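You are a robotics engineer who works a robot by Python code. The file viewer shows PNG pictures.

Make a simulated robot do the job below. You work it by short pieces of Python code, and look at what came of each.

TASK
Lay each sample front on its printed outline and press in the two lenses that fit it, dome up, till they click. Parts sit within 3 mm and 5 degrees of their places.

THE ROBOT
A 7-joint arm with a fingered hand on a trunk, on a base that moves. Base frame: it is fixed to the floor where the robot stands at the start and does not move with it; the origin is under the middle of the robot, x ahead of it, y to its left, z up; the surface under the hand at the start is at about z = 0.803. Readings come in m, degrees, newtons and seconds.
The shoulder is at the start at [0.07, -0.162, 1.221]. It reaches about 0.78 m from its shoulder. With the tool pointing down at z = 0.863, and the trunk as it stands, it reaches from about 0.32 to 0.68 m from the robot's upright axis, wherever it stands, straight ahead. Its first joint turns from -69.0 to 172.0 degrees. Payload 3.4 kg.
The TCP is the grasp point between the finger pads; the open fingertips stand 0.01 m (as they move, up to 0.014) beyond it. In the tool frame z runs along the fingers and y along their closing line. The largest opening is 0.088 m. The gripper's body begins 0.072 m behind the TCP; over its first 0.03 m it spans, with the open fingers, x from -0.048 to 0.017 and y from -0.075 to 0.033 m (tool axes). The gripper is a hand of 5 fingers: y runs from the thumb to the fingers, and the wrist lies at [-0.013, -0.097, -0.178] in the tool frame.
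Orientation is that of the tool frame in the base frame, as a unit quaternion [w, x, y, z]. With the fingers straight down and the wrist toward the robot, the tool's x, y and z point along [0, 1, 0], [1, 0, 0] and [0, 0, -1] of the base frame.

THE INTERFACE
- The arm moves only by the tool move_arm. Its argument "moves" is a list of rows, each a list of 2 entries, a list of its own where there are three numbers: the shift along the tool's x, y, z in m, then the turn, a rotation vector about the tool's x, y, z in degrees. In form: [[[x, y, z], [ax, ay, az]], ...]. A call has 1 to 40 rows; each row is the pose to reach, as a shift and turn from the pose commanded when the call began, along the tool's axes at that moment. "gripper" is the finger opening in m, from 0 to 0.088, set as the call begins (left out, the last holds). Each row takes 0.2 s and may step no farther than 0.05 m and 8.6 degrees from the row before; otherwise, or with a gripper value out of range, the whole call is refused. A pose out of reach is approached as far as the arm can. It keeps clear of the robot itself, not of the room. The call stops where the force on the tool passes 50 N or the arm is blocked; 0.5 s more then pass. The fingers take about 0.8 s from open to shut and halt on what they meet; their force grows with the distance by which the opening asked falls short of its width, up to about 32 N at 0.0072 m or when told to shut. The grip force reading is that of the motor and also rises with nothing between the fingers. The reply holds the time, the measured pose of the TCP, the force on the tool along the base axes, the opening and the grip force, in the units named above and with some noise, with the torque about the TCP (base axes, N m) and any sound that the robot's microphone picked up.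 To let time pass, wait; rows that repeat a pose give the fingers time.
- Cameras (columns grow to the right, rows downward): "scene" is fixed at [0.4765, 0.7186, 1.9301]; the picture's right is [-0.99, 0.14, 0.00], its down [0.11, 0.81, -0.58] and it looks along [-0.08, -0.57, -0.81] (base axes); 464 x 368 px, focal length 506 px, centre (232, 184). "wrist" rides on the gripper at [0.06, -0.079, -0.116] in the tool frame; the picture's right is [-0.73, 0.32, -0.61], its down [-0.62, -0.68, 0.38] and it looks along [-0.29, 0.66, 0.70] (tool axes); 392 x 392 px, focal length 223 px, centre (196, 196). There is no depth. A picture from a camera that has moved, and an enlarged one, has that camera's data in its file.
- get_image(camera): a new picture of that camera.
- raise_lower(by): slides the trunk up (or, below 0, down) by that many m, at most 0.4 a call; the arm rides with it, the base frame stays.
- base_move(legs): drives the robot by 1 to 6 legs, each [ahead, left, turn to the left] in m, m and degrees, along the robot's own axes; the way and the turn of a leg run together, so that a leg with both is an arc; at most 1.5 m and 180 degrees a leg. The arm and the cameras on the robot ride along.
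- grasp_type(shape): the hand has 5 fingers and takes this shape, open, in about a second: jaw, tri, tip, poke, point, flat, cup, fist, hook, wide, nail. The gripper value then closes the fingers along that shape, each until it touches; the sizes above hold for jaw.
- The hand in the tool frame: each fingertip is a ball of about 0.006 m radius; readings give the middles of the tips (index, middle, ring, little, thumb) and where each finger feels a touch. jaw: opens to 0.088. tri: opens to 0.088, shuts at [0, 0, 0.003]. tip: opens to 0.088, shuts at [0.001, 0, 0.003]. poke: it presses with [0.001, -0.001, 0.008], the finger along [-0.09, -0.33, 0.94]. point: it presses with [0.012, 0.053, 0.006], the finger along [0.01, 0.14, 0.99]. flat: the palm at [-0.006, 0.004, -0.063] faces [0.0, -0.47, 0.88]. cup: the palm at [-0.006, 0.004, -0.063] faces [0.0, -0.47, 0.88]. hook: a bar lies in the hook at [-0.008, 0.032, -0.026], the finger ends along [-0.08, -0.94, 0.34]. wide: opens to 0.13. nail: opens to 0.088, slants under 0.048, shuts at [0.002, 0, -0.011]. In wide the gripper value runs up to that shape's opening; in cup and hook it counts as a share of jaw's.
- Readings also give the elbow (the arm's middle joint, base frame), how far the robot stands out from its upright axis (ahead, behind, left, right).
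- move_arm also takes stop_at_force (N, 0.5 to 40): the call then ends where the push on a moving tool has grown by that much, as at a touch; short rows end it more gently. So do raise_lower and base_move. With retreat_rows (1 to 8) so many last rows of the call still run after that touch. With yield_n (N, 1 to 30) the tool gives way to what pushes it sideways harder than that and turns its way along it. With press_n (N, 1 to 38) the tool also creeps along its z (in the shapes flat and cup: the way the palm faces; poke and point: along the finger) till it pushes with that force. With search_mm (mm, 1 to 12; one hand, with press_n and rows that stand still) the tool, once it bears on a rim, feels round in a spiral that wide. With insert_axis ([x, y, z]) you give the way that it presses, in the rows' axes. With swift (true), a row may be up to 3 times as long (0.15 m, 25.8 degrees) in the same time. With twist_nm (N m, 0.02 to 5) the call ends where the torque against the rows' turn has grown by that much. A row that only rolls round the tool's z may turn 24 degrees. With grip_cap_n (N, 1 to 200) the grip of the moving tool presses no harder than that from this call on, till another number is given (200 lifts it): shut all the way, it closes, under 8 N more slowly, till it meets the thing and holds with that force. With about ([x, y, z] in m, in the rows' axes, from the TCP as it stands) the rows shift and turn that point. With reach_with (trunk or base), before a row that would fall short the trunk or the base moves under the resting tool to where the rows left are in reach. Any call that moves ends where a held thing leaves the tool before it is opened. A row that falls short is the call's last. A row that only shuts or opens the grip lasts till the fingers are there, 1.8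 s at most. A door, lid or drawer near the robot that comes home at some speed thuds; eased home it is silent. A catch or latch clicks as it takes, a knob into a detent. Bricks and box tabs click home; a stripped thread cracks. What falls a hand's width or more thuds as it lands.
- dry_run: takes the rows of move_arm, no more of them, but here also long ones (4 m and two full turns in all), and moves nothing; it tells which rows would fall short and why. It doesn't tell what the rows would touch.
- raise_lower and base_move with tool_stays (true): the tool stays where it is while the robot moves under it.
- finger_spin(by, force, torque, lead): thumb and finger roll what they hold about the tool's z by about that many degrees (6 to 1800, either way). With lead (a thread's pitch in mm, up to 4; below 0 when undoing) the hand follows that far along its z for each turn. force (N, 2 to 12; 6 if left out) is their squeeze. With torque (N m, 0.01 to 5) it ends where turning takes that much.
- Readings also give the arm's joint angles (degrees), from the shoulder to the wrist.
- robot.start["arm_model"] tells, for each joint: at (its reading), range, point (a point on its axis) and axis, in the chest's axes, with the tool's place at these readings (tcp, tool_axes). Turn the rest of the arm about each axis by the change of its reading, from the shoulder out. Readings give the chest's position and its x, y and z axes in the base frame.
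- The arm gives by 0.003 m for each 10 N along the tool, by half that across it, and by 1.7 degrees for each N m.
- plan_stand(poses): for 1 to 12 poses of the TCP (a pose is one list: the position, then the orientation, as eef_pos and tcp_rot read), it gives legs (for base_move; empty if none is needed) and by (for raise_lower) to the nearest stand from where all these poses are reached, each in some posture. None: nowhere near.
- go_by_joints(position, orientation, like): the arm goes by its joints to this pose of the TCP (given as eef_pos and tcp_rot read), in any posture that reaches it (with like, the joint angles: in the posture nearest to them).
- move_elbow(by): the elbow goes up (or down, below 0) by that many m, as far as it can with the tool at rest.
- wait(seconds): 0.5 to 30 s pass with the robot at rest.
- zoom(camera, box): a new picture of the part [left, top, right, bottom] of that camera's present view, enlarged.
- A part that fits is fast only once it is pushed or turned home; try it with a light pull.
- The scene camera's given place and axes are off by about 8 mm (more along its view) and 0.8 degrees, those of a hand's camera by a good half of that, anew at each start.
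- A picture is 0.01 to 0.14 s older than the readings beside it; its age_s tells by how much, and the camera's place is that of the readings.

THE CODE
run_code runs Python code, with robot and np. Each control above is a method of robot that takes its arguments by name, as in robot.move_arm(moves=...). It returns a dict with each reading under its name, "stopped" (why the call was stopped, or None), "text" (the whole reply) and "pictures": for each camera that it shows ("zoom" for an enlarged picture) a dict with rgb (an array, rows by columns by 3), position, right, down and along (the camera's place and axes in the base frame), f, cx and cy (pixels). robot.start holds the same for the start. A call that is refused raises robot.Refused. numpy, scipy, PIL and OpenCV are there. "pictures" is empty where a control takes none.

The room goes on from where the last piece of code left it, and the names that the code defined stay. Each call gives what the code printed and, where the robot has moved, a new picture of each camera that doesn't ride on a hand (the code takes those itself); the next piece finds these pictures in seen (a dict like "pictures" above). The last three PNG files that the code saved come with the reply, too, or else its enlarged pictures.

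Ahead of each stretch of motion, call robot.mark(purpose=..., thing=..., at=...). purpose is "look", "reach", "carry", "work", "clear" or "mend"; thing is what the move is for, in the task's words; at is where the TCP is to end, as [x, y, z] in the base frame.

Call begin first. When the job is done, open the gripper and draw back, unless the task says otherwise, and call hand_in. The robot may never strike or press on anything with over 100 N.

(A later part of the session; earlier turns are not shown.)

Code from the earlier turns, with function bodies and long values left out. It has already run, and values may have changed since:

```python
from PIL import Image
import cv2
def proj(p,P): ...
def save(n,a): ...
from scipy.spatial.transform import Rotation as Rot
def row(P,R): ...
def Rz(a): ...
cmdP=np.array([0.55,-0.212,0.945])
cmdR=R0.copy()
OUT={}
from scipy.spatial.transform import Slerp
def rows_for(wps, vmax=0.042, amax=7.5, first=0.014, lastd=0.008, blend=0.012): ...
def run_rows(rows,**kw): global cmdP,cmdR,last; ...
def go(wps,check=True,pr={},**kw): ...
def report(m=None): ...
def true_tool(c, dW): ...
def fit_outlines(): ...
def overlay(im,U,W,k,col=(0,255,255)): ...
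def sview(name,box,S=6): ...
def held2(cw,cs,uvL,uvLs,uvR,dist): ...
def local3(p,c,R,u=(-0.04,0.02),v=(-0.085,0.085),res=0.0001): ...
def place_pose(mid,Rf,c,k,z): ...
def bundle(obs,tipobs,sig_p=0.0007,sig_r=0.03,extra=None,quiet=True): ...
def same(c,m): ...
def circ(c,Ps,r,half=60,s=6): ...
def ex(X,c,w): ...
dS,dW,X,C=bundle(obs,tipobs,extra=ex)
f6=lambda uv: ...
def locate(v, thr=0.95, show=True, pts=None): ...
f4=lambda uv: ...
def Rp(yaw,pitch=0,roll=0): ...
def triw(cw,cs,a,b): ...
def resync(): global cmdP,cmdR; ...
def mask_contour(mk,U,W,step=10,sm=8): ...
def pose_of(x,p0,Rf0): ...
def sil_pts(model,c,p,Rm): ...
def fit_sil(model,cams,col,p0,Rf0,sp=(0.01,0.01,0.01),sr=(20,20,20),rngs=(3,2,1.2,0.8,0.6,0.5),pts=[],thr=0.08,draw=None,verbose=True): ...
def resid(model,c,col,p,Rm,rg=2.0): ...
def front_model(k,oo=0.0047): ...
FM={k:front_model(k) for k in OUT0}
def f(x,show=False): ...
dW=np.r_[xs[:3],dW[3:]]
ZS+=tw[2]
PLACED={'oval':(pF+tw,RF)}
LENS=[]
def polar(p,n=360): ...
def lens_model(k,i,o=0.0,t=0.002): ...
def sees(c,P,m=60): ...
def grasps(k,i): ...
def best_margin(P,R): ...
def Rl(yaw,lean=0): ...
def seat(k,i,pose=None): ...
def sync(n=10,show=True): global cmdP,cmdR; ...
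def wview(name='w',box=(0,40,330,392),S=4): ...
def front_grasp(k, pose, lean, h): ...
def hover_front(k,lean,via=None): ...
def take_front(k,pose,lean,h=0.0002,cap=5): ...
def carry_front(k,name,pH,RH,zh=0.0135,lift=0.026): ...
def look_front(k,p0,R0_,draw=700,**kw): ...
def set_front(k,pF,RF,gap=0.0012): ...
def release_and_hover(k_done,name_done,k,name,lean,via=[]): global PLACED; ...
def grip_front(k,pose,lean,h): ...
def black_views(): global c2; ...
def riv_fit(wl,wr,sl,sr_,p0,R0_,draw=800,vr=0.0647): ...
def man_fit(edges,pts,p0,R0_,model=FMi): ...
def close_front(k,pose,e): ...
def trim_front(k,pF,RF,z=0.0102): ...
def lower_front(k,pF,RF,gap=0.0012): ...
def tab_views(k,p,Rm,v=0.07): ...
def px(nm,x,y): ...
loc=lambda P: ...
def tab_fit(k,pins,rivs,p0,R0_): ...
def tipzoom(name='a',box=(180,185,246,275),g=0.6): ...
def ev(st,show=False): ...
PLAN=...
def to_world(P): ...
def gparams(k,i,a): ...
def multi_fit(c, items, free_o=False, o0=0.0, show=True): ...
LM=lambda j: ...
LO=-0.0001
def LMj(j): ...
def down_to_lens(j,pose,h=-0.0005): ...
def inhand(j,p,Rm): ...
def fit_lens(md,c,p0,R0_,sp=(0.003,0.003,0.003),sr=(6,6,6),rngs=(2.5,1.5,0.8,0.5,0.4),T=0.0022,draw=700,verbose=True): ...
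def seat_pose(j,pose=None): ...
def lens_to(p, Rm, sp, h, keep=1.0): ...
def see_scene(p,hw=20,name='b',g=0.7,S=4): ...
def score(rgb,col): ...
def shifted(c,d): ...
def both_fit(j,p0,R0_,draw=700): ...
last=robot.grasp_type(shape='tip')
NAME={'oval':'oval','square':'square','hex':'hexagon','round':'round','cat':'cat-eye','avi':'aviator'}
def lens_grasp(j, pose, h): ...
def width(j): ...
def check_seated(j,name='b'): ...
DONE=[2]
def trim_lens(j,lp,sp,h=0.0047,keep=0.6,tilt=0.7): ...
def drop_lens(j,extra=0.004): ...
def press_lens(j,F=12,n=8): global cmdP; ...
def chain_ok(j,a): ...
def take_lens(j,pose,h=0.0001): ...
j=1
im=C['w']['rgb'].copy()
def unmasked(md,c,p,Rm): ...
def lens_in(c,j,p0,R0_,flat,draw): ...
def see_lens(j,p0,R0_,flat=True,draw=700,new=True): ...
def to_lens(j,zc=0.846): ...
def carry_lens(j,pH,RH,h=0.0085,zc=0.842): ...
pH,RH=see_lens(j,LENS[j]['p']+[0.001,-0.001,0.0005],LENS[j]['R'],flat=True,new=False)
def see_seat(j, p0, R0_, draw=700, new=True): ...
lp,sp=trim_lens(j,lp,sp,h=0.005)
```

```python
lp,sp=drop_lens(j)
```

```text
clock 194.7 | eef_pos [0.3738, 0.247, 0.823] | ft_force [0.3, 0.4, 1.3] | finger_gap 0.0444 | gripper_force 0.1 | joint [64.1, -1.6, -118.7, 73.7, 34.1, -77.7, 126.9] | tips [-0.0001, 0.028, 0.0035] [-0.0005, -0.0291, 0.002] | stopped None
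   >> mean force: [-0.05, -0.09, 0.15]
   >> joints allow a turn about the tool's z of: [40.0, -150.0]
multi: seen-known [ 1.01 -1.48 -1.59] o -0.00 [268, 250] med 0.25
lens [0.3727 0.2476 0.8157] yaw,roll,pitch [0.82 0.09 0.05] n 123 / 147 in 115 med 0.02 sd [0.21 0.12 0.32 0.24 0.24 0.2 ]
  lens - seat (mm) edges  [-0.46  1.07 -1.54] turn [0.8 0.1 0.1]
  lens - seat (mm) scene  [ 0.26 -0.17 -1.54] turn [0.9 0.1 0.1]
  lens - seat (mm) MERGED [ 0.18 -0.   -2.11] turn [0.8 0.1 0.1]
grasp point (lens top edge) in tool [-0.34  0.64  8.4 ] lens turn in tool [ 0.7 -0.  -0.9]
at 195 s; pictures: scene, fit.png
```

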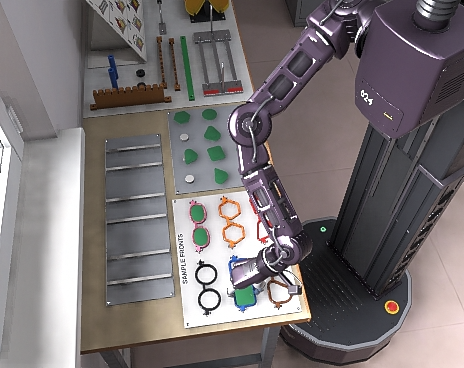

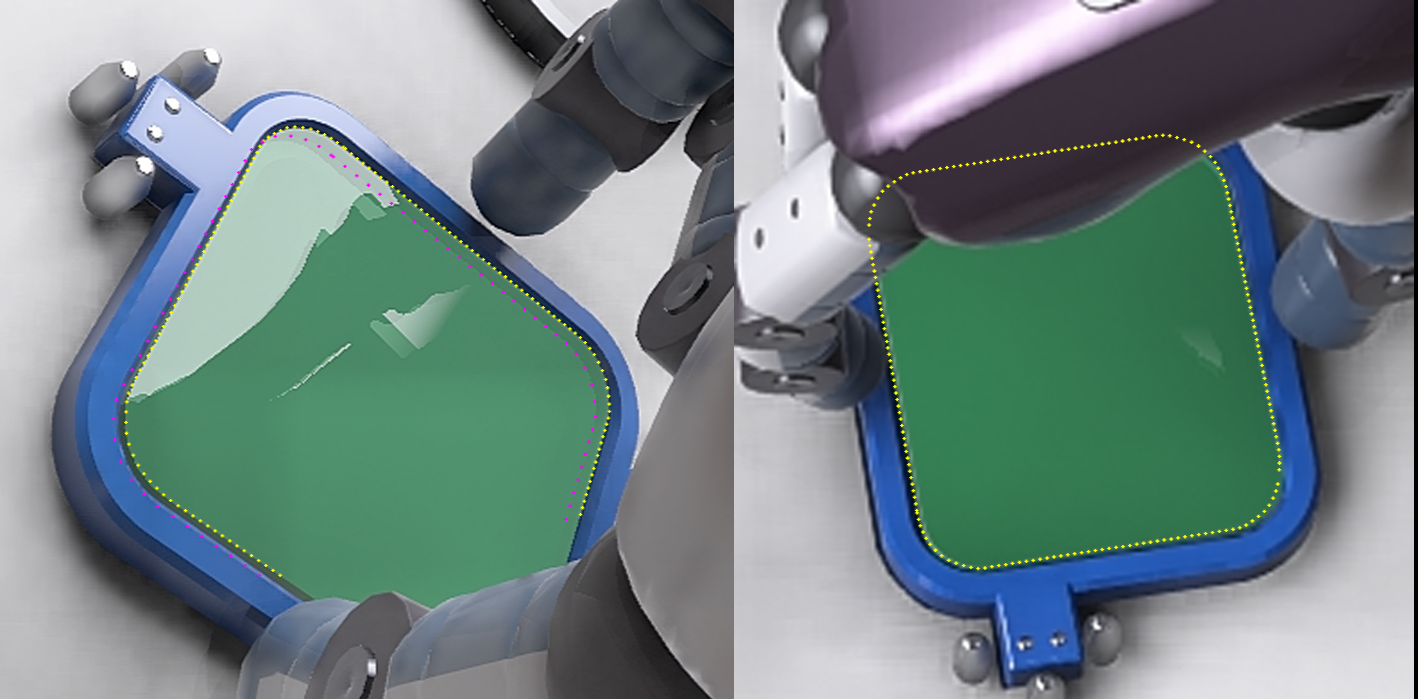

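```python
ok=press_lens(j); print('snapped',ok)
if ok:
    DONE.append(j); jp=j; j=5; pose=to_lens(j); check_seated(jp); H=take_lens(j,pose)
```

```text
clock 195.3 | eef_pos [0.3761, 0.2464, 0.8294] | ft_force [0.3, -0.3, -0.4] | finger_gap 0.0447 | gripper_force 0.2 | joint [64.8, -1.1, -118.3, 75.0, 34.4, -78.4, 126.7] | tips [-0.0007, 0.0293, 0.004] [-0.0005, -0.0291, 0.002] | stopped None
   >> joints allow a turn about the tool's z of: [50.0, -150.0]
clock 199.9 | eef_pos [0.3741, 0.2463, 0.8236] | ft_force [-0.9, -1.2, 11.9] | finger_gap 0.0042 | gripper_force 7.7 | joint [63.8, -1.4, -118.2, 73.5, 33.6, -77.7, 126.6] | tips [0.0032, 0.0046, 0.0021] [0.0008, -0.0038, 0.0007] | stopped None
   >> mean force: [-1.28, 0.45, 13.22]
   >> touch: [-, -, -, -, [0.0038, -0.0033, 0.0056]]
   >> joints allow a turn about the tool's z of: [40.0, -150.0]
   >> heard: snap
snapped True
clock 200.8 | eef_pos [0.3756, 0.2444, 0.8313] | ft_force [0.6, 0.2, -0.3] | finger_gap 0.0067 | gripper_force 0.1 | joint [64.8, -0.6, -117.6, 75.9, 34.0, -79.1, 126.5] | tips [0.0002, 0.0107, 0.0041] [0.0, -0.012, 0.0026] | stopped None
   >> joints allow a turn about the tool's z of: [50.0, -150.0]
clock 204.6 | eef_pos [0.3836, -0.1799, 0.8286] | ft_force [0.5, 0.5, -0.2] | finger_gap 0.0501 | gripper_force 0.1 | joint [51.7, 76.2, -122.1, 115.4, -20.5, -49.3, 123.6] | tips [-0.0007, 0.0307, 0.0028] [0.0003, -0.0323, 0.0025] | stopped None
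   >> joints allow a turn about the tool's z of: [70.0, -40.0]
sync: change [-0.006   0.004  -2.8481] [0.0834 0.0146 0.2297] reading-cmd [-1.9249  0.8124 -0.1667] rms 0.87
tool by camera - cmd (mm) [-2.3867  1.0571  1.0805] deg [-0.0793  0.2508 -0.0595] | reading-cmd [-1.9249  0.8124 -0.1667] [-0.1803  0.4419 -0.1514]
lens [ 0.3847 -0.1799  0.8176] yaw,roll,pitch [12.28 -0.04 -0.09] n 155 / 155 in 153 med 0.02 sd [0.13 0.05 0.18 0.11 0.14 0.11]
seen-known [-0.0775  0.9157  0.8489] elbow [0.2879, -0.3586, 1.223]
scene: front off [-0.    0.33] lens off seat (as if level with the rim top) [0.32 0.91] yaw 0.2
clock 205.7 | eef_pos [0.3864, -0.1798, 0.8204] | ft_force [0.2, 0.1, -0.3] | finger_gap 0.0501 | gripper_force 0.2 | joint [50.3, 74.6, -121.7, 113.0, -22.0, -49.3, 125.6] | tips [-0.0007, 0.0307, 0.0028] [0.0003, -0.0323, 0.0025] | stopped None
   >> joints allow a turn about the tool's z of: [50.0, -40.0]
lens [ 0.3843 -0.1796  0.8159] yaw,roll,pitch [12.19 -0.11 -0.13] n 124 / 124 in 123 med 0.01 sd [0.24 0.05 0.31 0.16 0.18 0.15]
tool - wanted (tool axes, mm) [-0.27  0.57 -1.49]
clock 206.3 | eef_pos [0.3852, -0.1806, 0.8164] | ft_force [-0.7, -0.3, -0.1] | finger_gap 0.0501 | gripper_force 0.1 | joint [49.8, 74.2, -121.6, 112.6, -22.3, -49.4, 126.1] | tips [-0.0007, 0.0307, 0.0028] [0.0003, -0.0323, 0.0025] | stopped None
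   >> joints allow a turn about the tool's z of: [50.0, -40.0]
lens [ 0.3853 -0.1817  0.816 ] yaw,roll,pitch [12.12 -0.11 -0.15] n 124 / 124 in 121 med 0.01 sd [0.24 0.06 0.31 0.16 0.18 0.15]
tool - wanted (tool axes, mm) [ 0.02 -0.41  1.08]
NOT CLOSED
at 206 s; pictures: scene, b.png, fit.png
```

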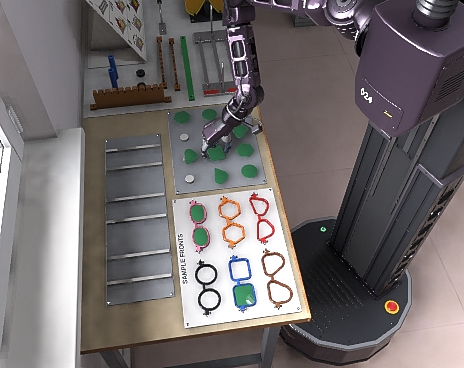

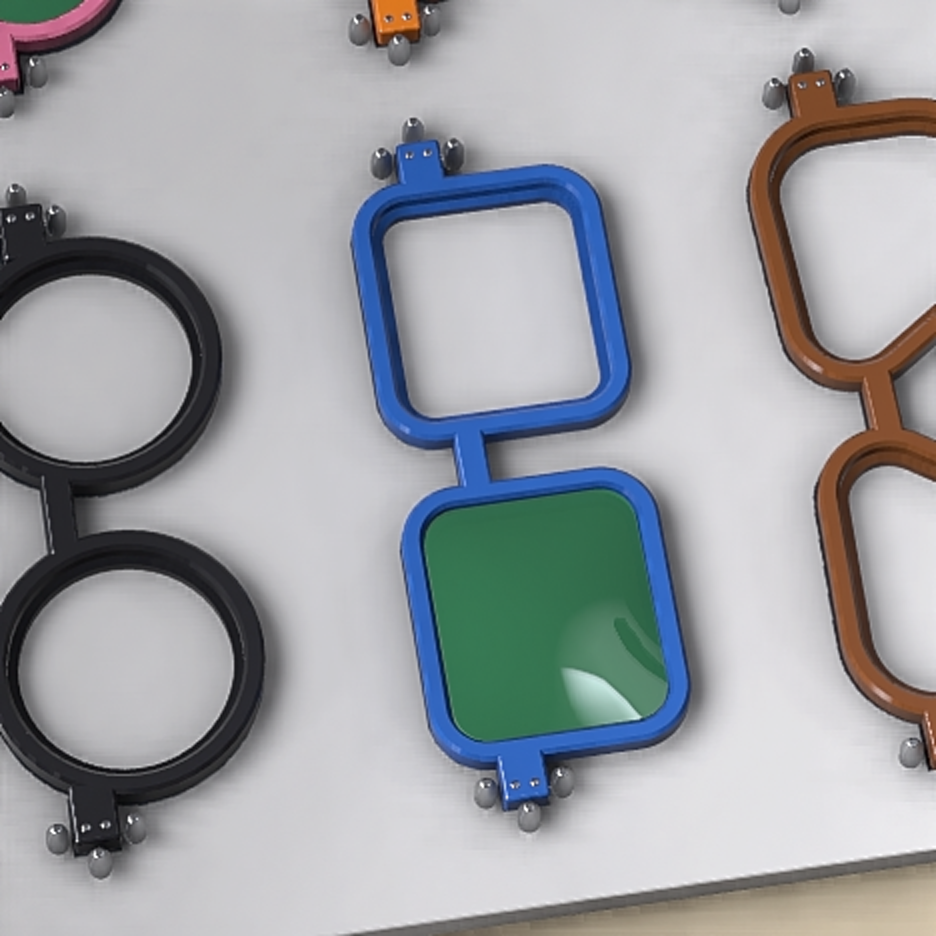

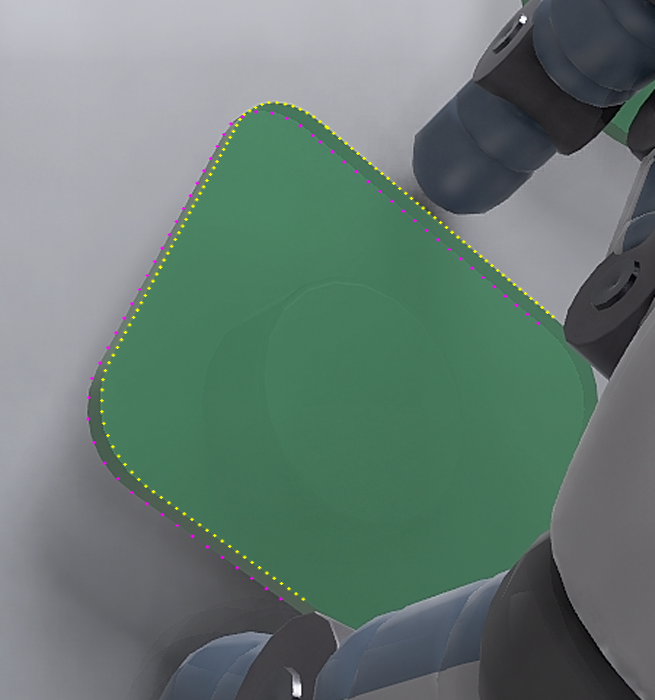

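```python
def pinch_lens(j,pose):
    run_rows([row(cmdP,cmdR)],gripper=0.0,grip_cap_n=2.2)
    pH,RH=see_lens(j,*pose,flat=True); inhand(j,pH,RH); t=last.get('touch')
    if not(t is not None and isinstance(t[0],list) and isinstance(t[4],list) and abs(last['finger_gap']-width(j)+0.002)<0.003): print('CHECK GRIP'); return None
    return pH,RH
def take_lens(j,pose,h=0.0):
    Pg,Rg=lens_grasp(j,pose,h); P,R=true_tool(C['w'],dW)
    go([(Pg-(P-cmdP)*0.5,Rg@R.T@cmdR)],pr=dict(first=0.006,lastd=0.003))
    for n in range(2):
        pose=see_lens(j,*pose); P,R=true_tool(C['w'],dW); Pg,Rg=lens_grasp(j,pose,h); e=R.T@(P-Pg); print('tool - wanted (tool axes, mm)',np.round(e*1e3,2))
        if -0.0011<e[2]<0.0013 and abs(e[0])<0.002 and abs(e[1])<0.0022: break
        if n==1 or np.abs(e).max()>0.004: print('NOT CLOSED'); globals()['pose']=pose; return None
        run_rows([row(cmdP-R@e*0.75,cmdR)]*2)
    return pinch_lens(j,pose)
def to_lens(j,zc=0.846):
    P,R=lens_grasp(j,(LENS[j]['p'],LENS[j]['R']),0.0135); d=P-cmdP; d[2]=0; d/=np.linalg.norm(d)
    robot.mark(purpose='reach',thing=NAME[PLAN[j][0]]+' lens',at=[float(P[0]),float(P[1]),float(P[2]-0.0135)])
    z0=last['eef_pos'][2]
    if cmdP[2]<z0-0.002:
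        run_rows([row(np.r_[cmdP[:2],z0+0.003],cmdR),row(np.r_[cmdP[:2],z0+0.011],cmdR)],gripper=0.011); sync()
    go([(np.r_[(cmdP+d*0.03)[:2],zc],cmdR),(np.r_[(P-d*0.035)[:2],zc],R),(P,R)],gripper=round(width(j)+0.009,4),pr=dict(first=0.014,lastd=0.009)); sync(); report()
    p,Rm=see_lens(j,LENS[j]['p'],LENS[j]['R']); print('seen-known',(p-LENS[j]['p'])*1e3,'elbow',last['elbow']); return p,Rm
pose=see_lens(j,LENS[j]['p'],LENS[j]['R'],new=False)
H=pinch_lens(j,pose)
if H: lp,sp=carry_lens(j,*H)
```

```text
lens [ 0.3852 -0.1817  0.8162] yaw,roll,pitch [12.14 -0.06 -0.05] n 124 / 124 in 123 med 0.01 sd [0.24 0.06 0.31 0.16 0.18 0.15]
clock 207.6 | eef_pos [0.3854, -0.1805, 0.8165] | ft_force [-0.2, -0.5, -0.3] | finger_gap 0.038 | gripper_force 2.4 | joint [49.9, 74.2, -121.6, 112.6, -22.3, -49.4, 126.1] | tips [-0.0004, 0.0244, 0.004] [0.0003, -0.026, 0.0014] | stopped None
   >> mean force: [0.15, -0.17, 0.04]
   >> touch: [[0.0, 0.0207, 0.0033], -, -, -, [-0.0004, -0.0207, 0.0016]]
   >> joints allow a turn about the tool's z of: [50.0, -40.0]
lens [ 0.3882 -0.1819  0.8132] yaw,roll,pitch [13.17  0.35  0.17] n 112 / 116 in 102 med 0.03 sd [0.27 0.06 0.34 0.17 0.18 0.18]
grasp point (lens top edge) in tool [-0.79  2.16  3.35] lens turn in tool [ 1.5  0.3 -1. ]
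clock 211.7 | eef_pos [0.3729, 0.1812, 0.8274] | ft_force [1.0, 1.1, -0.6] | finger_gap 0.0375 | gripper_force 2.2 | joint [70.7, 5.6, -128.5, 90.6, 34.6, -79.4, 139.3] | tips [-0.0004, 0.0244, 0.004] [0.0002, -0.027, 0.0025] | stopped None
   >> touch: [[-0.0004, 0.0201, 0.0029], -, -, -, [0.0004, -0.023, 0.0014]]
   >> joints allow a turn about the tool's z of: [80.0, -200.0]
tool by camera - cmd (mm) [ 1.1497  0.186  -0.6019] deg [0.0994 0.1774 0.0691] | reading-cmd [ 1.5259  0.9301 -1.6676] [0.0979 0.1016 0.0927]
multi: seen-known [ 0.87  0.14 -0.  ] o -0.00 [223, 255] med 0.20
lens [0.373  0.1804 0.8257] yaw,roll,pitch [-0.43  0.7   0.61] n 114 / 117 in 104 med 0.02 sd [0.89 0.38 1.26 0.37 0.79 0.33]
  lens - seat (mm) edges  [-0.59  0.93  8.46] turn [-0.5  0.7  0.6]
  lens - seat (mm) scene  [-2.86  0.21  8.46] turn [-1.1  0.7  0.6]
  lens - seat (mm) MERGED [-0.59  0.93  8.46] turn [-0.5  0.7  0.6]
grasp point (lens top edge) in tool [0.06 1.3  2.75] lens turn in tool [ 1.9  0.9 -0.4]
at 212 s; pictures: scene, fit.png
```

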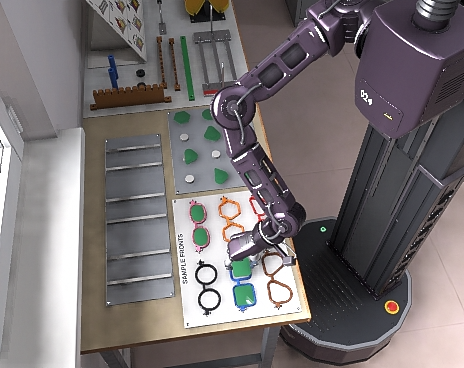

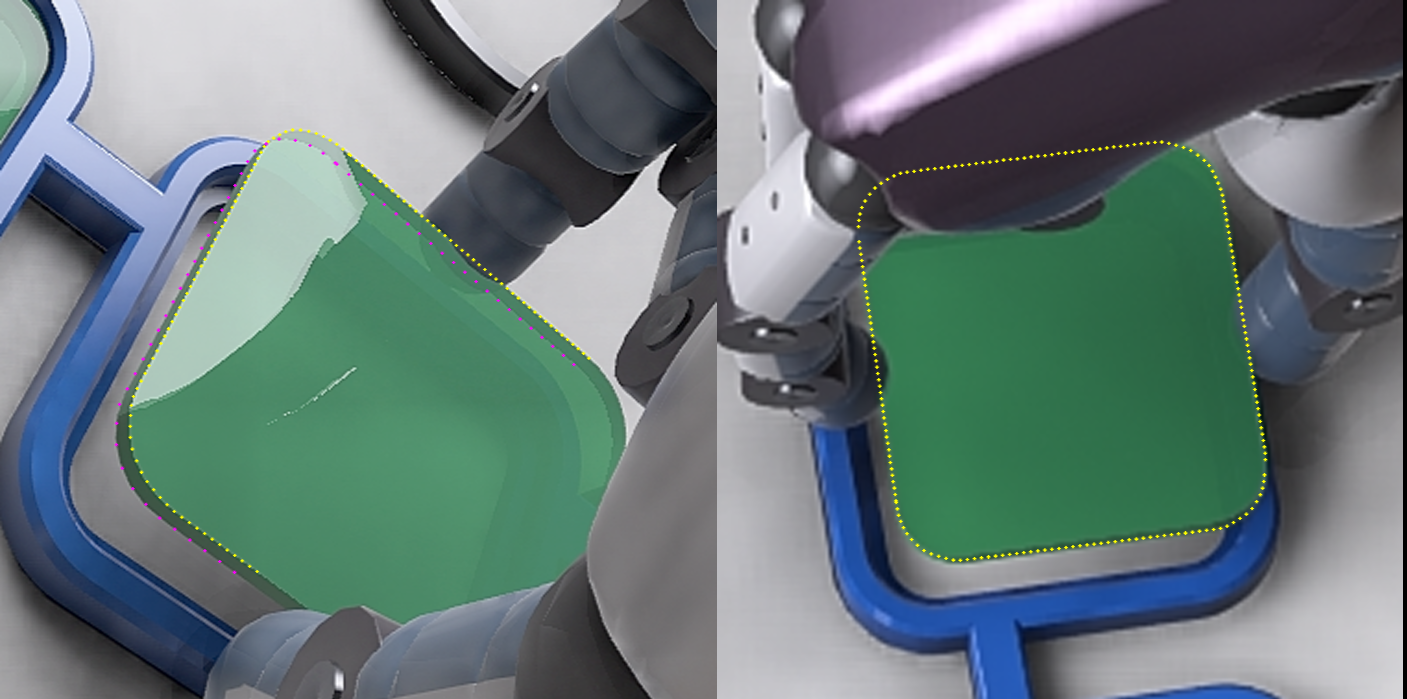

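```python
def see_seat(j,p0,R0_,draw=700,new=True):
    # lens and seat from both cameras; the wrist camera is placed by the fronts that it sees
    k,i,a=PLAN[j]
    if new:
        wview(box=(0,40,330,392),S=4); see_scene(np.r_[OUT[k][0],ZS],hw=39,name=None)
        cw=C['w']; x=multi_fit(cw,[((lambda o,k=kk:FM[k]),kk,*PLACED[kk]) for kk in PLACED if (kk!='round' or k=='round') and np.linalg.norm(PLACED[kk][0][:2]-cw['position'][:2])<0.17])
        C['w']=shifted(cw,x[:3])
    cw=C['w']; sp=seat_pose(j); (p1,R1),(p,Rm)=lens_in(cw,j,p0,R0_,False,None); pe,Re=p,Rm
    for it in range(2):
        p2,R2=fit_sil(lens_model(k,i,LO,0.0022),[C['s1']],'lens',p,Rm,sp=(0.002,0.002,0.00001),sr=(0.05,0.05,3),rngs=(3,2,1.2,0.8,0.6),draw=draw,verbose=False); im2=np.array(Image.open('fit.png'))
        A=np.zeros((3,3)); b=np.zeros(3)
        for c,pp,sl,sd in ((cw,pe,0.35,2.0),(C['s1'],p2,0.25,50)):
            d=pp-c['position']; d/=np.linalg.norm(d); Wm=(np.eye(3)-np.outer(d,d))/sl**2+np.outer(d,d)/sd**2; A+=Wm; b+=Wm@pp
        pm=np.linalg.solve(A,b); d=pe-cw['position']; d/=np.linalg.norm(d); pr=pe+d*((pm-pe)@d); p=pm
        if np.linalg.norm(pr-pe)>0.0008:
            _,Rm=fit_sil(unmasked(lens_model(k,i,LO+0.0001,0.0022),cw,pr,Rm),[cw],'hue',pr,Rm,sp=(0.00015,)*3,sr=(4,4,4),rngs=(1.5,1,0.6),verbose=False)
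    pq,Rm=fit_lens(unmasked(LMj(j),cw,pr,Rm),cw,pr,Rm,sr=(3,3,3),sp=(0.00015,)*3,draw=draw,rngs=(0.5,0.4,0.3,0.3)); im=np.array(Image.open('fit.png'))
    save('fit',np.hstack([im[:draw-1],im2[:draw-1]]))
    for nm,pp,RR in (('wrist ',pe,Re),('scene ',p2,R2),('MERGED',pm,Rm)): print('  lens - seat (mm)',nm,np.round((pp-sp[0]-[0,0,0.0022])*1e3,2),'turn',np.round(Rot.from_matrix(RR@sp[1].T).as_euler('ZXY',degrees=True),1))
    inhand(j,pm,Rm); return (pm,Rm),sp
lp,sp=see_seat(j,*lp,new=False)
lp,sp=trim_lens(j,lp,sp,h=0.0052)
```

```text
lens [0.3729 0.1804 0.826 ] yaw,roll,pitch [-0.48  0.64  0.75] n 114 / 117 in 104 med 0.02 sd [0.89 0.38 1.26 0.36 0.79 0.32]
lens [0.3713 0.1812 0.8283] yaw,roll,pitch [-0.86  0.31  2.24] n 116 / 118 in 105 med 0.03 sd [0.09 0.05 0.12 0.21 0.14 0.17]
  lens - seat (mm) wrist  [-0.74  1.    8.68] turn [-0.6  0.6  0.8]
  lens - seat (mm) scene  [-2.59  1.44 11.07] turn [-1.1  1.   2.3]
  lens - seat (mm) MERGED [-2.48  1.71 11.06] turn [-1.   0.3  2.2]
grasp point (lens top edge) in tool [ 0.81 -0.55  0.11] lens turn in tool [3.5 0.5 0. ]
clock 212.4 | eef_pos [0.3754, 0.1789, 0.8236] | ft_force [-0.5, 0.4, 1.6] | finger_gap 0.0375 | gripper_force 2.3 | joint [69.9, 5.4, -129.5, 89.9, 32.7, -79.7, 139.6] | tips [-0.0006, 0.024, 0.0034] [0.0002, -0.027, 0.0025] | stopped None
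   >> touch: [[-0.0001, 0.0197, 0.0032], -, -, -, [-0.0001, -0.0243, 0.0048]]
   >> joints allow a turn about the tool's z of: [70.0, -200.0]
tool by camera - cmd (mm) [ 1.0795 -1.1724  1.2631] deg [ 0.0789  0.2695 -0.1067] | reading-cmd [1.4183 0.3141 0.6129] [ 0.0603  0.4572 -0.1454]
multi: seen-known [ 1.09 -0.5   0.78] o -0.00 [226, 233] med 0.21
lens [0.3744 0.1783 0.8221] yaw,roll,pitch [0.08 0.1  0.06] n 113 / 116 in 106 med 0.02 sd [0.96 0.39 1.29 0.37 0.81 0.33]
lens [0.3734 0.1788 0.8235] yaw,roll,pitch [-0.15 -0.07  0.91] n 113 / 117 in 103 med 0.02 sd [0.09 0.05 0.12 0.21 0.14 0.17]
  lens - seat (mm) wrist  [ 0.79 -1.08  4.86] turn [-0.   0.1  0.1]
  lens - seat (mm) scene  [-0.34 -1.05  6.22] turn [-0.4 -0.2  0.9]
  lens - seat (mm) MERGED [-0.27 -0.79  6.26] turn [-0.3 -0.1  0.9]
grasp point (lens top edge) in tool [ 0.72 -0.63 -0.11] lens turn in tool [3.7 0.4 0.1]
at 212 s; pictures: scene, fit.png
```

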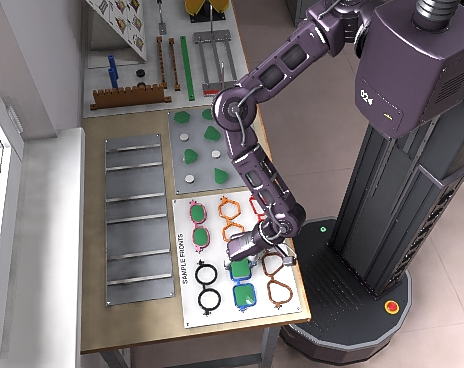

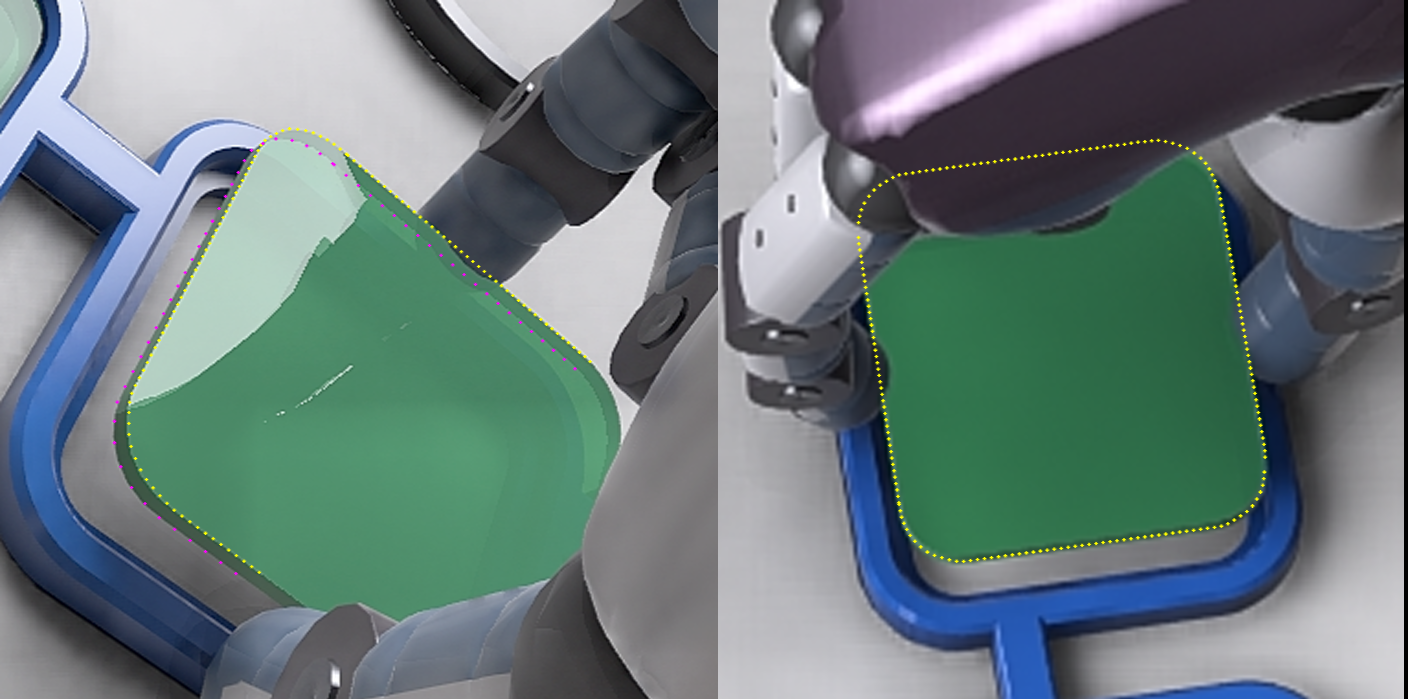

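```python
lp,sp=drop_lens(j)
```

```text
clock 213.3 | eef_pos [0.3757, 0.1786, 0.8232] | ft_force [-0.1, 0.1, -0.4] | finger_gap 0.0456 | gripper_force 0.0 | joint [69.9, 5.4, -129.5, 89.9, 32.7, -79.6, 139.6] | tips [0.0003, 0.0282, 0.004] [-0.0002, -0.0308, 0.003] | stopped None
   >> mean force: [-0.01, 0.13, 1.06]
   >> joints allow a turn about the tool's z of: [70.0, -200.0]
multi: seen-known [ 1.18 -0.4   0.32] o -0.00 [250, 232] med 0.26
lens [0.3742 0.1797 0.8147] yaw,roll,pitch [ 0.16 -1.36  1.05] n 139 / 152 in 120 med 0.03 sd [0.2  0.1  0.29 0.25 0.21 0.22]
lens [0.3736 0.18   0.8155] yaw,roll,pitch [ 0.4  -0.91  1.52] n 136 / 151 in 116 med 0.03 sd [0.08 0.06 0.11 0.16 0.14 0.18]
  lens - seat (mm) wrist  [ 0.53  0.25 -2.54] turn [ 0.  -1.4  1. ]
  lens - seat (mm) scene  [-0.13 -0.23 -1.29] turn [-0.2  0.   2.6]
  lens - seat (mm) MERGED [-0.1   0.05 -1.49] turn [ 0.3 -0.9  1.5]
grasp point (lens top edge) in tool [ 1.99 -1.06  7.64] lens turn in tool [ 4.3 -0.4 -0.5]
at 213 s; pictures: scene, fit.png
```

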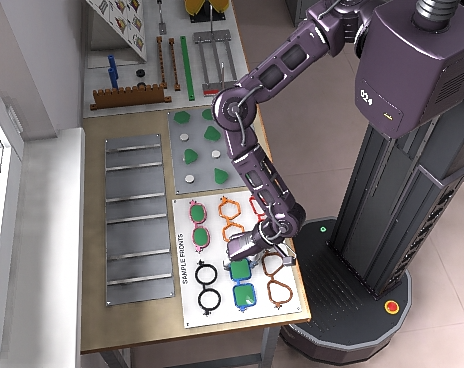

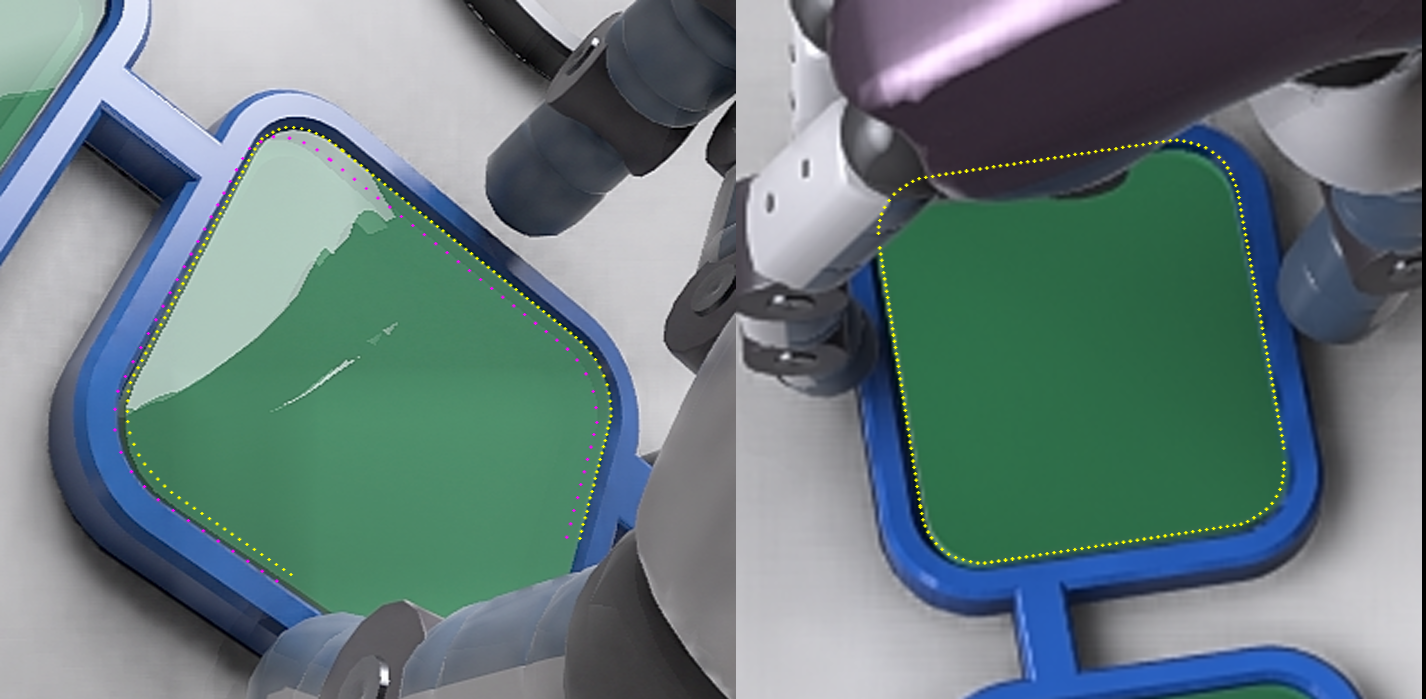

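```python
def press_and_next(jn):
    global j,pose,H
    ok=press_lens(j); print('SNAPPED' if ok else 'NO SNAP')
    if ok:
        DONE.append(j); jp=j; j=jn; pose=to_lens(j); check_seated(jp); H=take_lens(j,pose)
    else: H=None
press_and_next(9)
```

```text
clock 214.0 | eef_pos [0.3765, 0.1795, 0.8291] | ft_force [0.8, 0.3, -0.2] | finger_gap 0.0463 | gripper_force 0.0 | joint [70.6, 5.6, -129.1, 90.8, 33.1, -80.1, 139.3] | tips [-0.0001, 0.0286, 0.0035] [0.0, -0.03, 0.0033] | stopped None
   >> joints allow a turn about the tool's z of: [70.0, -200.0]
clock 217.4 | eef_pos [0.3751, 0.1801, 0.826] | ft_force [-0.7, -1.1, 13.4] | finger_gap 0.0012 | gripper_force 0.0 | joint [69.7, 5.5, -128.8, 89.5, 32.5, -79.6, 138.9] | tips [0.0015, 0.0083, 0.0041] [0.0001, -0.008, 0.0025] | stopped None
   >> mean force: [-2.12, -0.93, 13.32]
   >> touch: [[0.0033, 0.0108, 0.0109], -, -, -, [0.0016, -0.0107, 0.0109]]
   >> joints allow a turn about the tool's z of: [80.0, -190.0]
   >> heard: snap
SNAPPED
clock 218.2 | eef_pos [0.3776, 0.1784, 0.8336] | ft_force [-0.1, -0.5, -0.8] | finger_gap 0.0146 | gripper_force 0.1 | joint [70.9, 6.4, -128.1, 91.9, 33.1, -80.9, 138.7] | tips [0.0009, 0.0121, 0.0031] [0.0002, -0.0139, 0.0036] | stopped None
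   >> joints allow a turn about the tool's z of: [70.0, -200.0]
sync: change [ 1.5361 -0.205  -3.0565] [ 0.1487  0.2749 -0.0856] reading-cmd [ 1.0685 -1.4427 -0.3435] rms 0.58
would fall short: row 4, 5, 6, 7, 8, 9, 10, 11, 12 (row 4: joint 3, 6 at its end (1 is at the shoulder); short by 0.009 m and 0.0 degrees; another posture of the arm reaches the last pose; with reach_with the robot looks for a place from which the rows are in reach)
fingertips at the last pose, as now bent (base frame): [[0.315, -0.177, 0.829], [0.301, -0.189, 0.871], [0.302, -0.203, 0.878], [0.303, -0.213, 0.884], [0.29, -0.184, 0.829]]
Traceback (most recent call last):
  File "code179", line 7, in <module>
    press_and_next(9)
    ~~~~~~~~~~~~~~^^^
  File "code179", line 5, in press_and_next
    DONE.append(j); jp=j; j=jn; pose=to_lens(j); check_seated(jp); H=take_lens(j,pose)
                                     ~~~~~~~^^^
  File "code176", line 21, in to_lens
    go([(np.r_[(cmdP+d*0.03)[:2],zc],cmdR),(np.r_[(P-d*0.035)[:2],zc],R),(P,R)],gripper=round(width(j)+0.009,4),pr=dict(first=0.014,lastd=0.009)); sync(); report()
    ~~^^^^^^^^^^^^^^^^^^^^^^^^^^^^^^^^^^^^^^^^^^^^^^^^^^^^^^^^^^^^^^^^^^^^^^^^^^^^^^^^^^^^^^^^^^^^^^^^^^^^^^^^^^^^^^^^^^^^^^^^^^^^^^^^^^^^^^^^^^^
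  File "code20", line 42, in go
    if 'every row is in reach' not in d['text']: print(d['text']); raise RuntimeError('not in reach')
                                                                   ^^^^^^^^^^^^^^^^^^^^^^^^^^^^^^^^^^
RuntimeError: not in reach
at 218 s; pictures: scene
```

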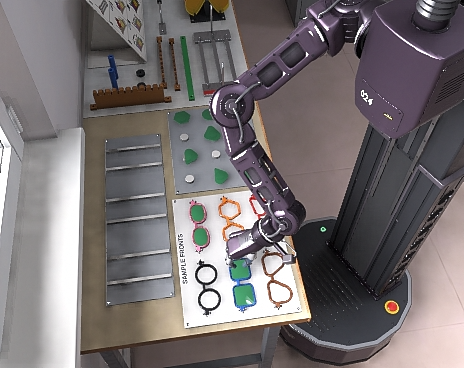

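```python
def path_ok(wps,step=0.045):
    rows=[]; P0_,R0_=cmdP,cmdR
    for P,R in wps:
        n=max(1,int(np.ceil(np.linalg.norm(P-P0_)/step))); sl=Slerp([0,1],Rot.from_matrix([R0_,R]))
        rows+=[row(P0_+(P-P0_)*t,sl(t).as_matrix()) for t in np.arange(1,n+1)/n]; P0_,R0_=P,R
    return len(rows),robot.dry_run(moves=rows[:40])['text'].split('\n')[0][:140]
def try_job(j,a,bow=0.0):
    k,i,_=PLAN[j]; P1=np.r_[LENS[j]['p'][:2],0.843]; R1=Rp(a+LENS[j]['yaw'],-1.2); P2=np.r_[seat_pose(j)[0][:2],0.843]; R2=Rp(a,-1.2)
    mid=lambda A,RA,B,RB:[((A+B)/2+[bow,0,0],Slerp([0,1],Rot.from_matrix([RA,RB]))(0.5).as_matrix())]
    return path_ok(mid(cmdP,cmdR,P1,R1)+[(P1,R1),(P1-[0,0,0.026],R1),(P1,R1)]+mid(P1,R1,P2,R2)+[(P2,R2),(P2-[0,0,0.022],R2),(P2-[0,0,0.012],Rp(a-3,-4))])
for jj,a,bow in ((9,60,0),(9,0,0.05),(9,0,0.09),(0,0,0),(0,60,0),(10,25,0),(10,50,0),(7,8,0),(7,8,0.05),(7,74,0)): print(jj,a,bow,try_job(jj,a,bow))
check_seated(5)
```

```text
9 60 0 (20, 'every row is in reach')
9 0 0.05 (21, 'every row is in reach')
9 0 0.09 (23, 'every row is in reach')
0 0 0 (24, 'every row is in reach')
0 60 0 (24, 'would fall short: row 11, 12, 13, 14, 15, 16 (row 11: joint 7 at its end (1 is at the shoulder); short by 0.023 m and 2.0 degrees; another p')
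10 25 0 (22, 'would fall short: row 4, 5, 6, 7 (row 4: joint 3, 6 at its end (1 is at the shoulder); short by 0.012 m and 1.0 degrees; another posture of ')
10 50 0 (22, 'every row is in reach')
7 8 0 (16, 'would fall short: row 11 (row 11: joint 6 at its end (1 is at the shoulder); short by 0.009 m and 1.0 degrees; another posture of the arm re')
7 8 0.05 (17, 'would fall short: row 13, 14, 15, 16, 17 (row 13: joint 3, 6 at its end (1 is at the shoulder); short by 0.005 m and 1.0 degrees; another po')
7 74 0 (16, 'every row is in reach')
scene: front off [0.65 0.4 ] lens off seat (as if level with the rim top) [0.38 1.02] yaw 0.2
at 218 s; pictures: scene, b.png
```

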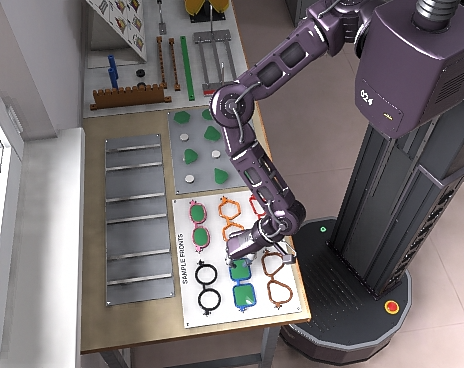

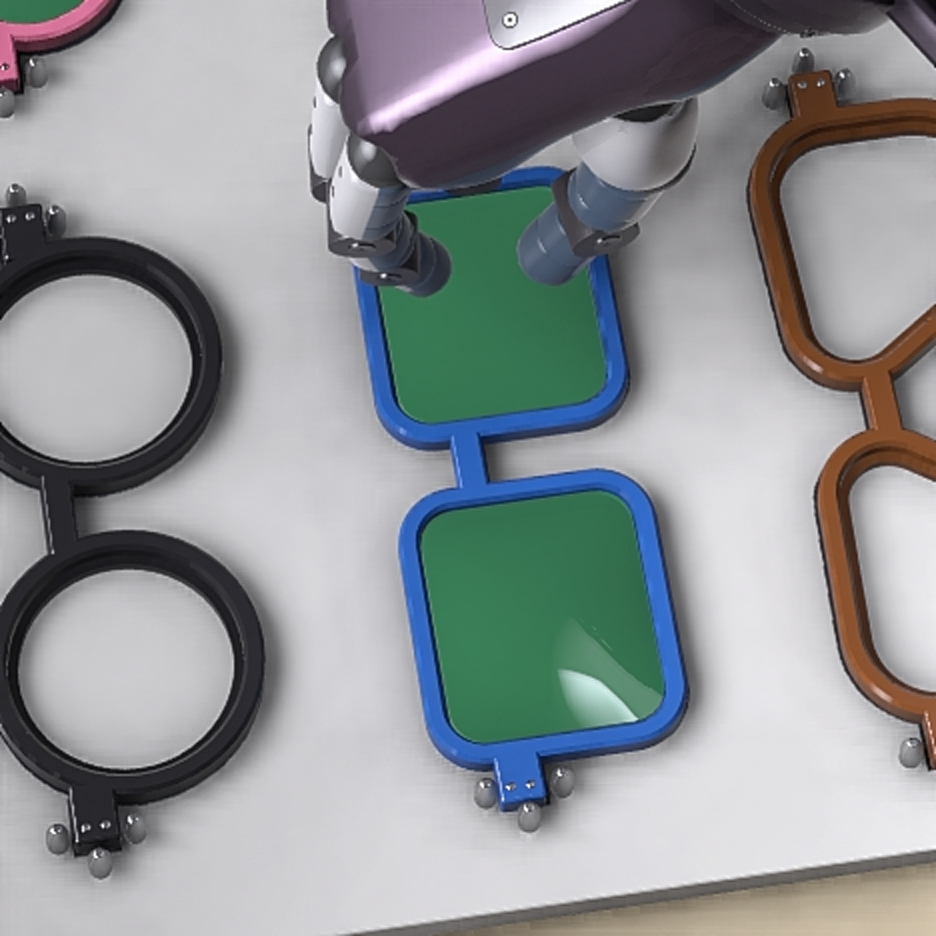

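```python
def go_bowed(wps,tail,pr,**kw):
    # wps[-3] and wps[-2] are the two ends of the travel; bow it outward only as far as the joints need
    for bow in (0,0.03,0.05,0.08,0.11):
        (A,RA),(B,RB)=wps[-3],wps[-2]; mid=[((A+B)/2+[bow,0,0],Slerp([0,1],Rot.from_matrix([RA,RB]))(0.5).as_matrix())] if bow else []
        w=wps[:-2]+mid+wps[-2:]; rows=rows_for(w,**pr); t=robot.dry_run(moves=rows+[row(wps[-1][0]-[0,0,tail],wps[-1][1])])['text']
        if 'every row is in reach' in t: print('bow',bow,len(rows),'rows'); return run_rows(rows,**kw)
    print(t); raise RuntimeError('not in reach')
def to_lens(j,zc=0.846):
    P,R=lens_grasp(j,(LENS[j]['p'],LENS[j]['R']),0.0135); d=P-cmdP; d[2]=0; d/=np.linalg.norm(d)
    robot.mark(purpose='reach',thing=NAME[PLAN[j][0]]+' lens',at=[float(P[0]),float(P[1]),float(P[2]-0.0135)])
    z0=last['eef_pos'][2]
    if last['ft_force'][2]>4:
        run_rows([row(np.r_[cmdP[:2],z0+0.005],cmdR),row(np.r_[cmdP[:2],z0+0.013],cmdR)],gripper=0.011); sync()
    go_bowed([(np.r_[(cmdP+d*0.03)[:2],zc],cmdR),(np.r_[(P-d*0.035)[:2],zc],R),(P,R)],0.015,dict(first=0.014,lastd=0.009),gripper=round(width(j)+0.009,4)); sync(); report()
    p,Rm=see_lens(j,LENS[j]['p'],LENS[j]['R']); print('seen-known',(p-LENS[j]['p'])*1e3,'elbow',last['elbow']); return p,Rm
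def carry_lens(j,pH,RH,h=0.0085,zc=0.842):
    sp=seat_pose(j); P1,R1=lens_to(pH,RH,sp,h,keep=0.0); d=P1-cmdP; d[2]=0; d/=np.linalg.norm(d)
    robot.mark(purpose='carry',thing=NAME[PLAN[j][0]]+' lens',at=[float(P1[0]),float(P1[1]),float(P1[2]-0.004)])
    go_bowed([(np.r_[cmdP[:2],zc-0.009]+d*0.001,cmdR),(np.r_[(cmdP+d*0.03)[:2],zc],cmdR),(np.r_[(P1-d*0.03)[:2],zc-0.002],R1),(P1,R1)],0.005,dict(first=0.004,lastd=0.006,blend=0.005)); report()
    return see_seat(j,sp[0]+[0,0,0.0022+h],sp[1])
def pinch_lens(j,pose):
    run_rows([row(cmdP,cmdR)],gripper=0.0,grip_cap_n=2.2); P0_,R0_=true_tool(C['w'],dW)
    pH,RH=see_lens(j,*pose,flat=False); t=last.get('touch')
    # the lens still lies on its post: put it back along the line of sight to the height seen before the pinch
    P,R=true_tool(C['w'],dW); d=pH-C['w']['position']; pH=pH+d*(pose[0][2]+P[2]-P0_[2]-pH[2])/d[2]; RH=Rz(Rot.from_matrix(RH).as_euler('ZXY',degrees=True)[0]); inhand(j,pH,RH)
    if not(t is not None and isinstance(t[0],list) and isinstance(t[4],list) and abs(last['finger_gap']-width(j)+0.0025)<0.003): print('CHECK GRIP'); return None
    return pH,RH
j=9; pose=to_lens(j); H=take_lens(j,pose)
```

```text
bow 0.03 12 rows
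clock 221.9 | eef_pos [0.3034, -0.1812, 0.8335] | ft_force [0.0, -0.8, -0.8] | finger_gap 0.0543 | gripper_force 0.0 | joint [48.3, 75.5, -132.8, 124.3, -33.5, -62.6, 129.4] | tips [0.0008, 0.0321, 0.003] [-0.0001, -0.034, 0.0024] | stopped None
   >> joints allow a turn about the tool's z of: [20.0, -50.0]
sync: change [ 0.1778 -0.5891  1.0226] [-0.3001 -0.1497 -0.2292] reading-cmd [-0.2343  0.4301  0.8615] rms 0.67
tool by camera - cmd (mm) [-1.0138  0.0655  2.1837] deg [0.002  0.0547 0.0916] | reading-cmd [-0.2343  0.4301  0.8615] [-0.0047  0.002   0.2537]
lens [ 0.3019 -0.1808  0.8188] yaw,roll,pitch [14.9  -0.16  0.35] n 142 / 142 in 139 med 0.03 sd [0.14 0.04 0.19 0.12 0.13 0.17]
seen-known [-0.8167  0.3632  2.0209] elbow [0.2827, -0.3618, 1.2173]
clock 222.9 | eef_pos [0.3026, -0.1799, 0.8186] | ft_force [0.2, 0.0, -0.2] | finger_gap 0.0543 | gripper_force 0.1 | joint [41.7, 74.5, -126.3, 121.7, -34.6, -61.5, 130.1] | tips [0.0008, 0.0321, 0.003] [-0.0001, -0.034, 0.0024] | stopped None
   >> joints allow a turn about the tool's z of: [30.0, -50.0]
lens [ 0.3017 -0.1806  0.8169] yaw,roll,pitch [15.1  -0.21  0.43] n 115 / 116 in 111 med 0.03 sd [0.2  0.05 0.25 0.14 0.15 0.19]
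tool - wanted (tool axes, mm) [ 0.31 -0.47  0.3 ]
clock 224.1 | eef_pos [0.3024, -0.1799, 0.8187] | ft_force [-0.8, -0.1, 0.0] | finger_gap 0.0428 | gripper_force 2.4 | joint [41.7, 74.5, -126.4, 121.7, -34.6, -61.5, 130.1] | tips [0.0, 0.0269, 0.0044] [0.0001, -0.0283, 0.0026] | stopped None
   >> mean force: [0.29, -0.09, 0.11]
   >> touch: [[0.0, 0.0229, 0.0027], -, -, -, [0.0001, -0.0227, 0.0027]]
   >> joints allow a turn about the tool's z of: [30.0, -50.0]
lens [ 0.3013 -0.1807  0.8172] yaw,roll,pitch [14.92 -0.19  0.64] n 103 / 109 in 98 med 0.02 sd [0.33 0.06 0.38 0.21 0.24 0.18]
   (outline fit differs by [ 0.8 -0.4 -1. ] [15.  -0.2  0.1] )
grasp point (lens top edge) in tool [-0.35 -0.42  1.  ] lens turn in tool [ 1.4 -0.2  0.3]
at 224 s; pictures: scene, fit.png
```

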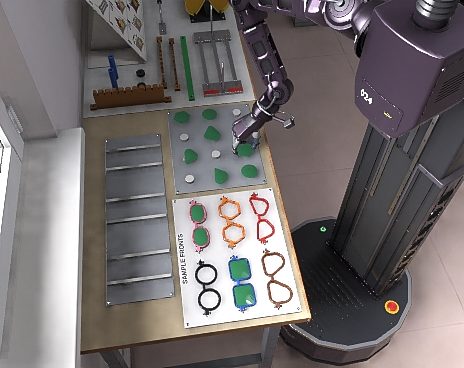

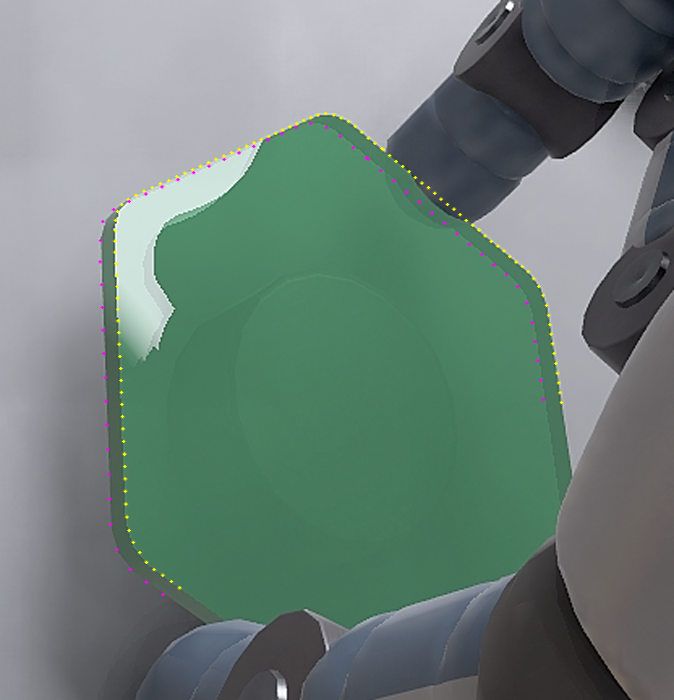

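```python
def place_lens():
    global lp,sp
    lp,sp=carry_lens(j,*H); e=lp[0]-sp[0]-[0,0,0.0022]; t=last.get('touch'); P,R=true_tool(C['w'],dW); zt=(R.T@(lp[0]-P))[2]
    if t and isinstance(t[0],list) and isinstance(t[4],list) and np.linalg.norm(e[:2])<0.0045 and 0.005<e[2]<0.0135 and -0.001<zt<0.0035:
        lp,sp=trim_lens(j,lp,sp,h=min(0.0063-zt,e[2]),tilt=0.5)
    else: print('NOT TRIMMED')
place_lens()
```

```text
bow 0 12 rows
clock 227.8 | eef_pos [0.3719, 0.0799, 0.8282] | ft_force [-0.7, 0.2, 0.3] | finger_gap 0.0423 | gripper_force 2.1 | joint [-3.3, 9.6, -29.8, 108.1, -24.8, -78.1, 56.6] | tips [0.0, 0.0269, 0.0044] [0.0001, -0.0283, 0.0026] | stopped None
   >> touch: [[-0.0004, 0.0233, 0.0026], -, -, -, [-0.0009, -0.0229, 0.0028]]
   >> joints allow a turn about the tool's z of: [20.0, -280.0]
tool by camera - cmd (mm) [-1.8527  1.5015  0.5481] deg [0.3249 0.0243 0.305 ] | reading-cmd [-2.1069  1.6595  1.397 ] [ 0.2763 -0.0835  0.1249]
multi: seen-known [ 0.09 -0.09 -1.32] o -0.00 [223, 120, 228, 12] med 0.11
lens [0.3717 0.0804 0.8277] yaw,roll,pitch [ 0.4  -0.23  0.57] n 110 / 112 in 99 med 0.03 sd [0.29 0.13 0.37 0.2  0.24 0.19]
lens [0.3724 0.0801 0.8269] yaw,roll,pitch [ 0.3  -0.52  0.15] n 108 / 111 in 98 med 0.05 sd [0.1  0.05 0.11 0.21 0.19 0.22]
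  lens - seat (mm) wrist  [-1.92  2.49 10.45] turn [ 0.2 -0.2  0.6]
  lens - seat (mm) scene  [-1.17  1.72  9.7 ] turn [ 0.3 -0.3 -0.2]
  lens - seat (mm) MERGED [-1.2   1.85  9.68] turn [ 0.1 -0.5  0.2]
grasp point (lens top edge) in tool [-0.11  0.31  1.7 ] lens turn in tool [ 1.5 -1.1  0.5]
clock 228.5 | eef_pos [0.3731, 0.0786, 0.8232] | ft_force [0.4, 0.6, 0.1] | finger_gap 0.0422 | gripper_force 2.3 | joint [-3.7, 9.8, -29.7, 107.3, -24.8, -77.0, 57.1] | tips [0.0, 0.0269, 0.0044] [-0.0009, -0.0277, 0.0032] | stopped None
   >> touch: [[0.0005, 0.0234, 0.005], -, -, -, [-0.0009, -0.0233, 0.0024]]
   >> joints allow a turn about the tool's z of: [20.0, -280.0]
tool by camera - cmd (mm) [-2.1367  1.2461  0.7012] deg [-0.0083  0.0006  0.2487] | reading-cmd [-1.326   1.5779  0.7363] [ 0.0127 -0.0087  0.3914]
multi: seen-known [ 0.42  0.63 -0.09] o -0.00 [221, 125, 228, 11] med 0.16
lens [0.371  0.0785 0.823 ] yaw,roll,pitch [ 0.51 -0.19  0.82] n 109 / 111 in 99 med 0.02 sd [0.29 0.13 0.36 0.2  0.24 0.18]
lens [0.372  0.078  0.8218] yaw,roll,pitch [ 0.41 -0.66  0.35] n 107 / 111 in 91 med 0.04 sd [0.1  0.05 0.11 0.21 0.2  0.22]
  lens - seat (mm) wrist  [-2.63  0.57  5.69] turn [ 0.3 -0.2  0.8]
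  lens - seat (mm) scene  [-1.58 -0.38  4.52] turn [ 0.6 -0.5 -0.1]
  lens - seat (mm) MERGED [-1.63 -0.24  4.55] turn [ 0.2 -0.7  0.4]
grasp point (lens top edge) in tool [-0.    0.08  1.41] lens turn in tool [ 1.8 -1.1  0.2]
at 229 s; pictures: scene, fit.png
```

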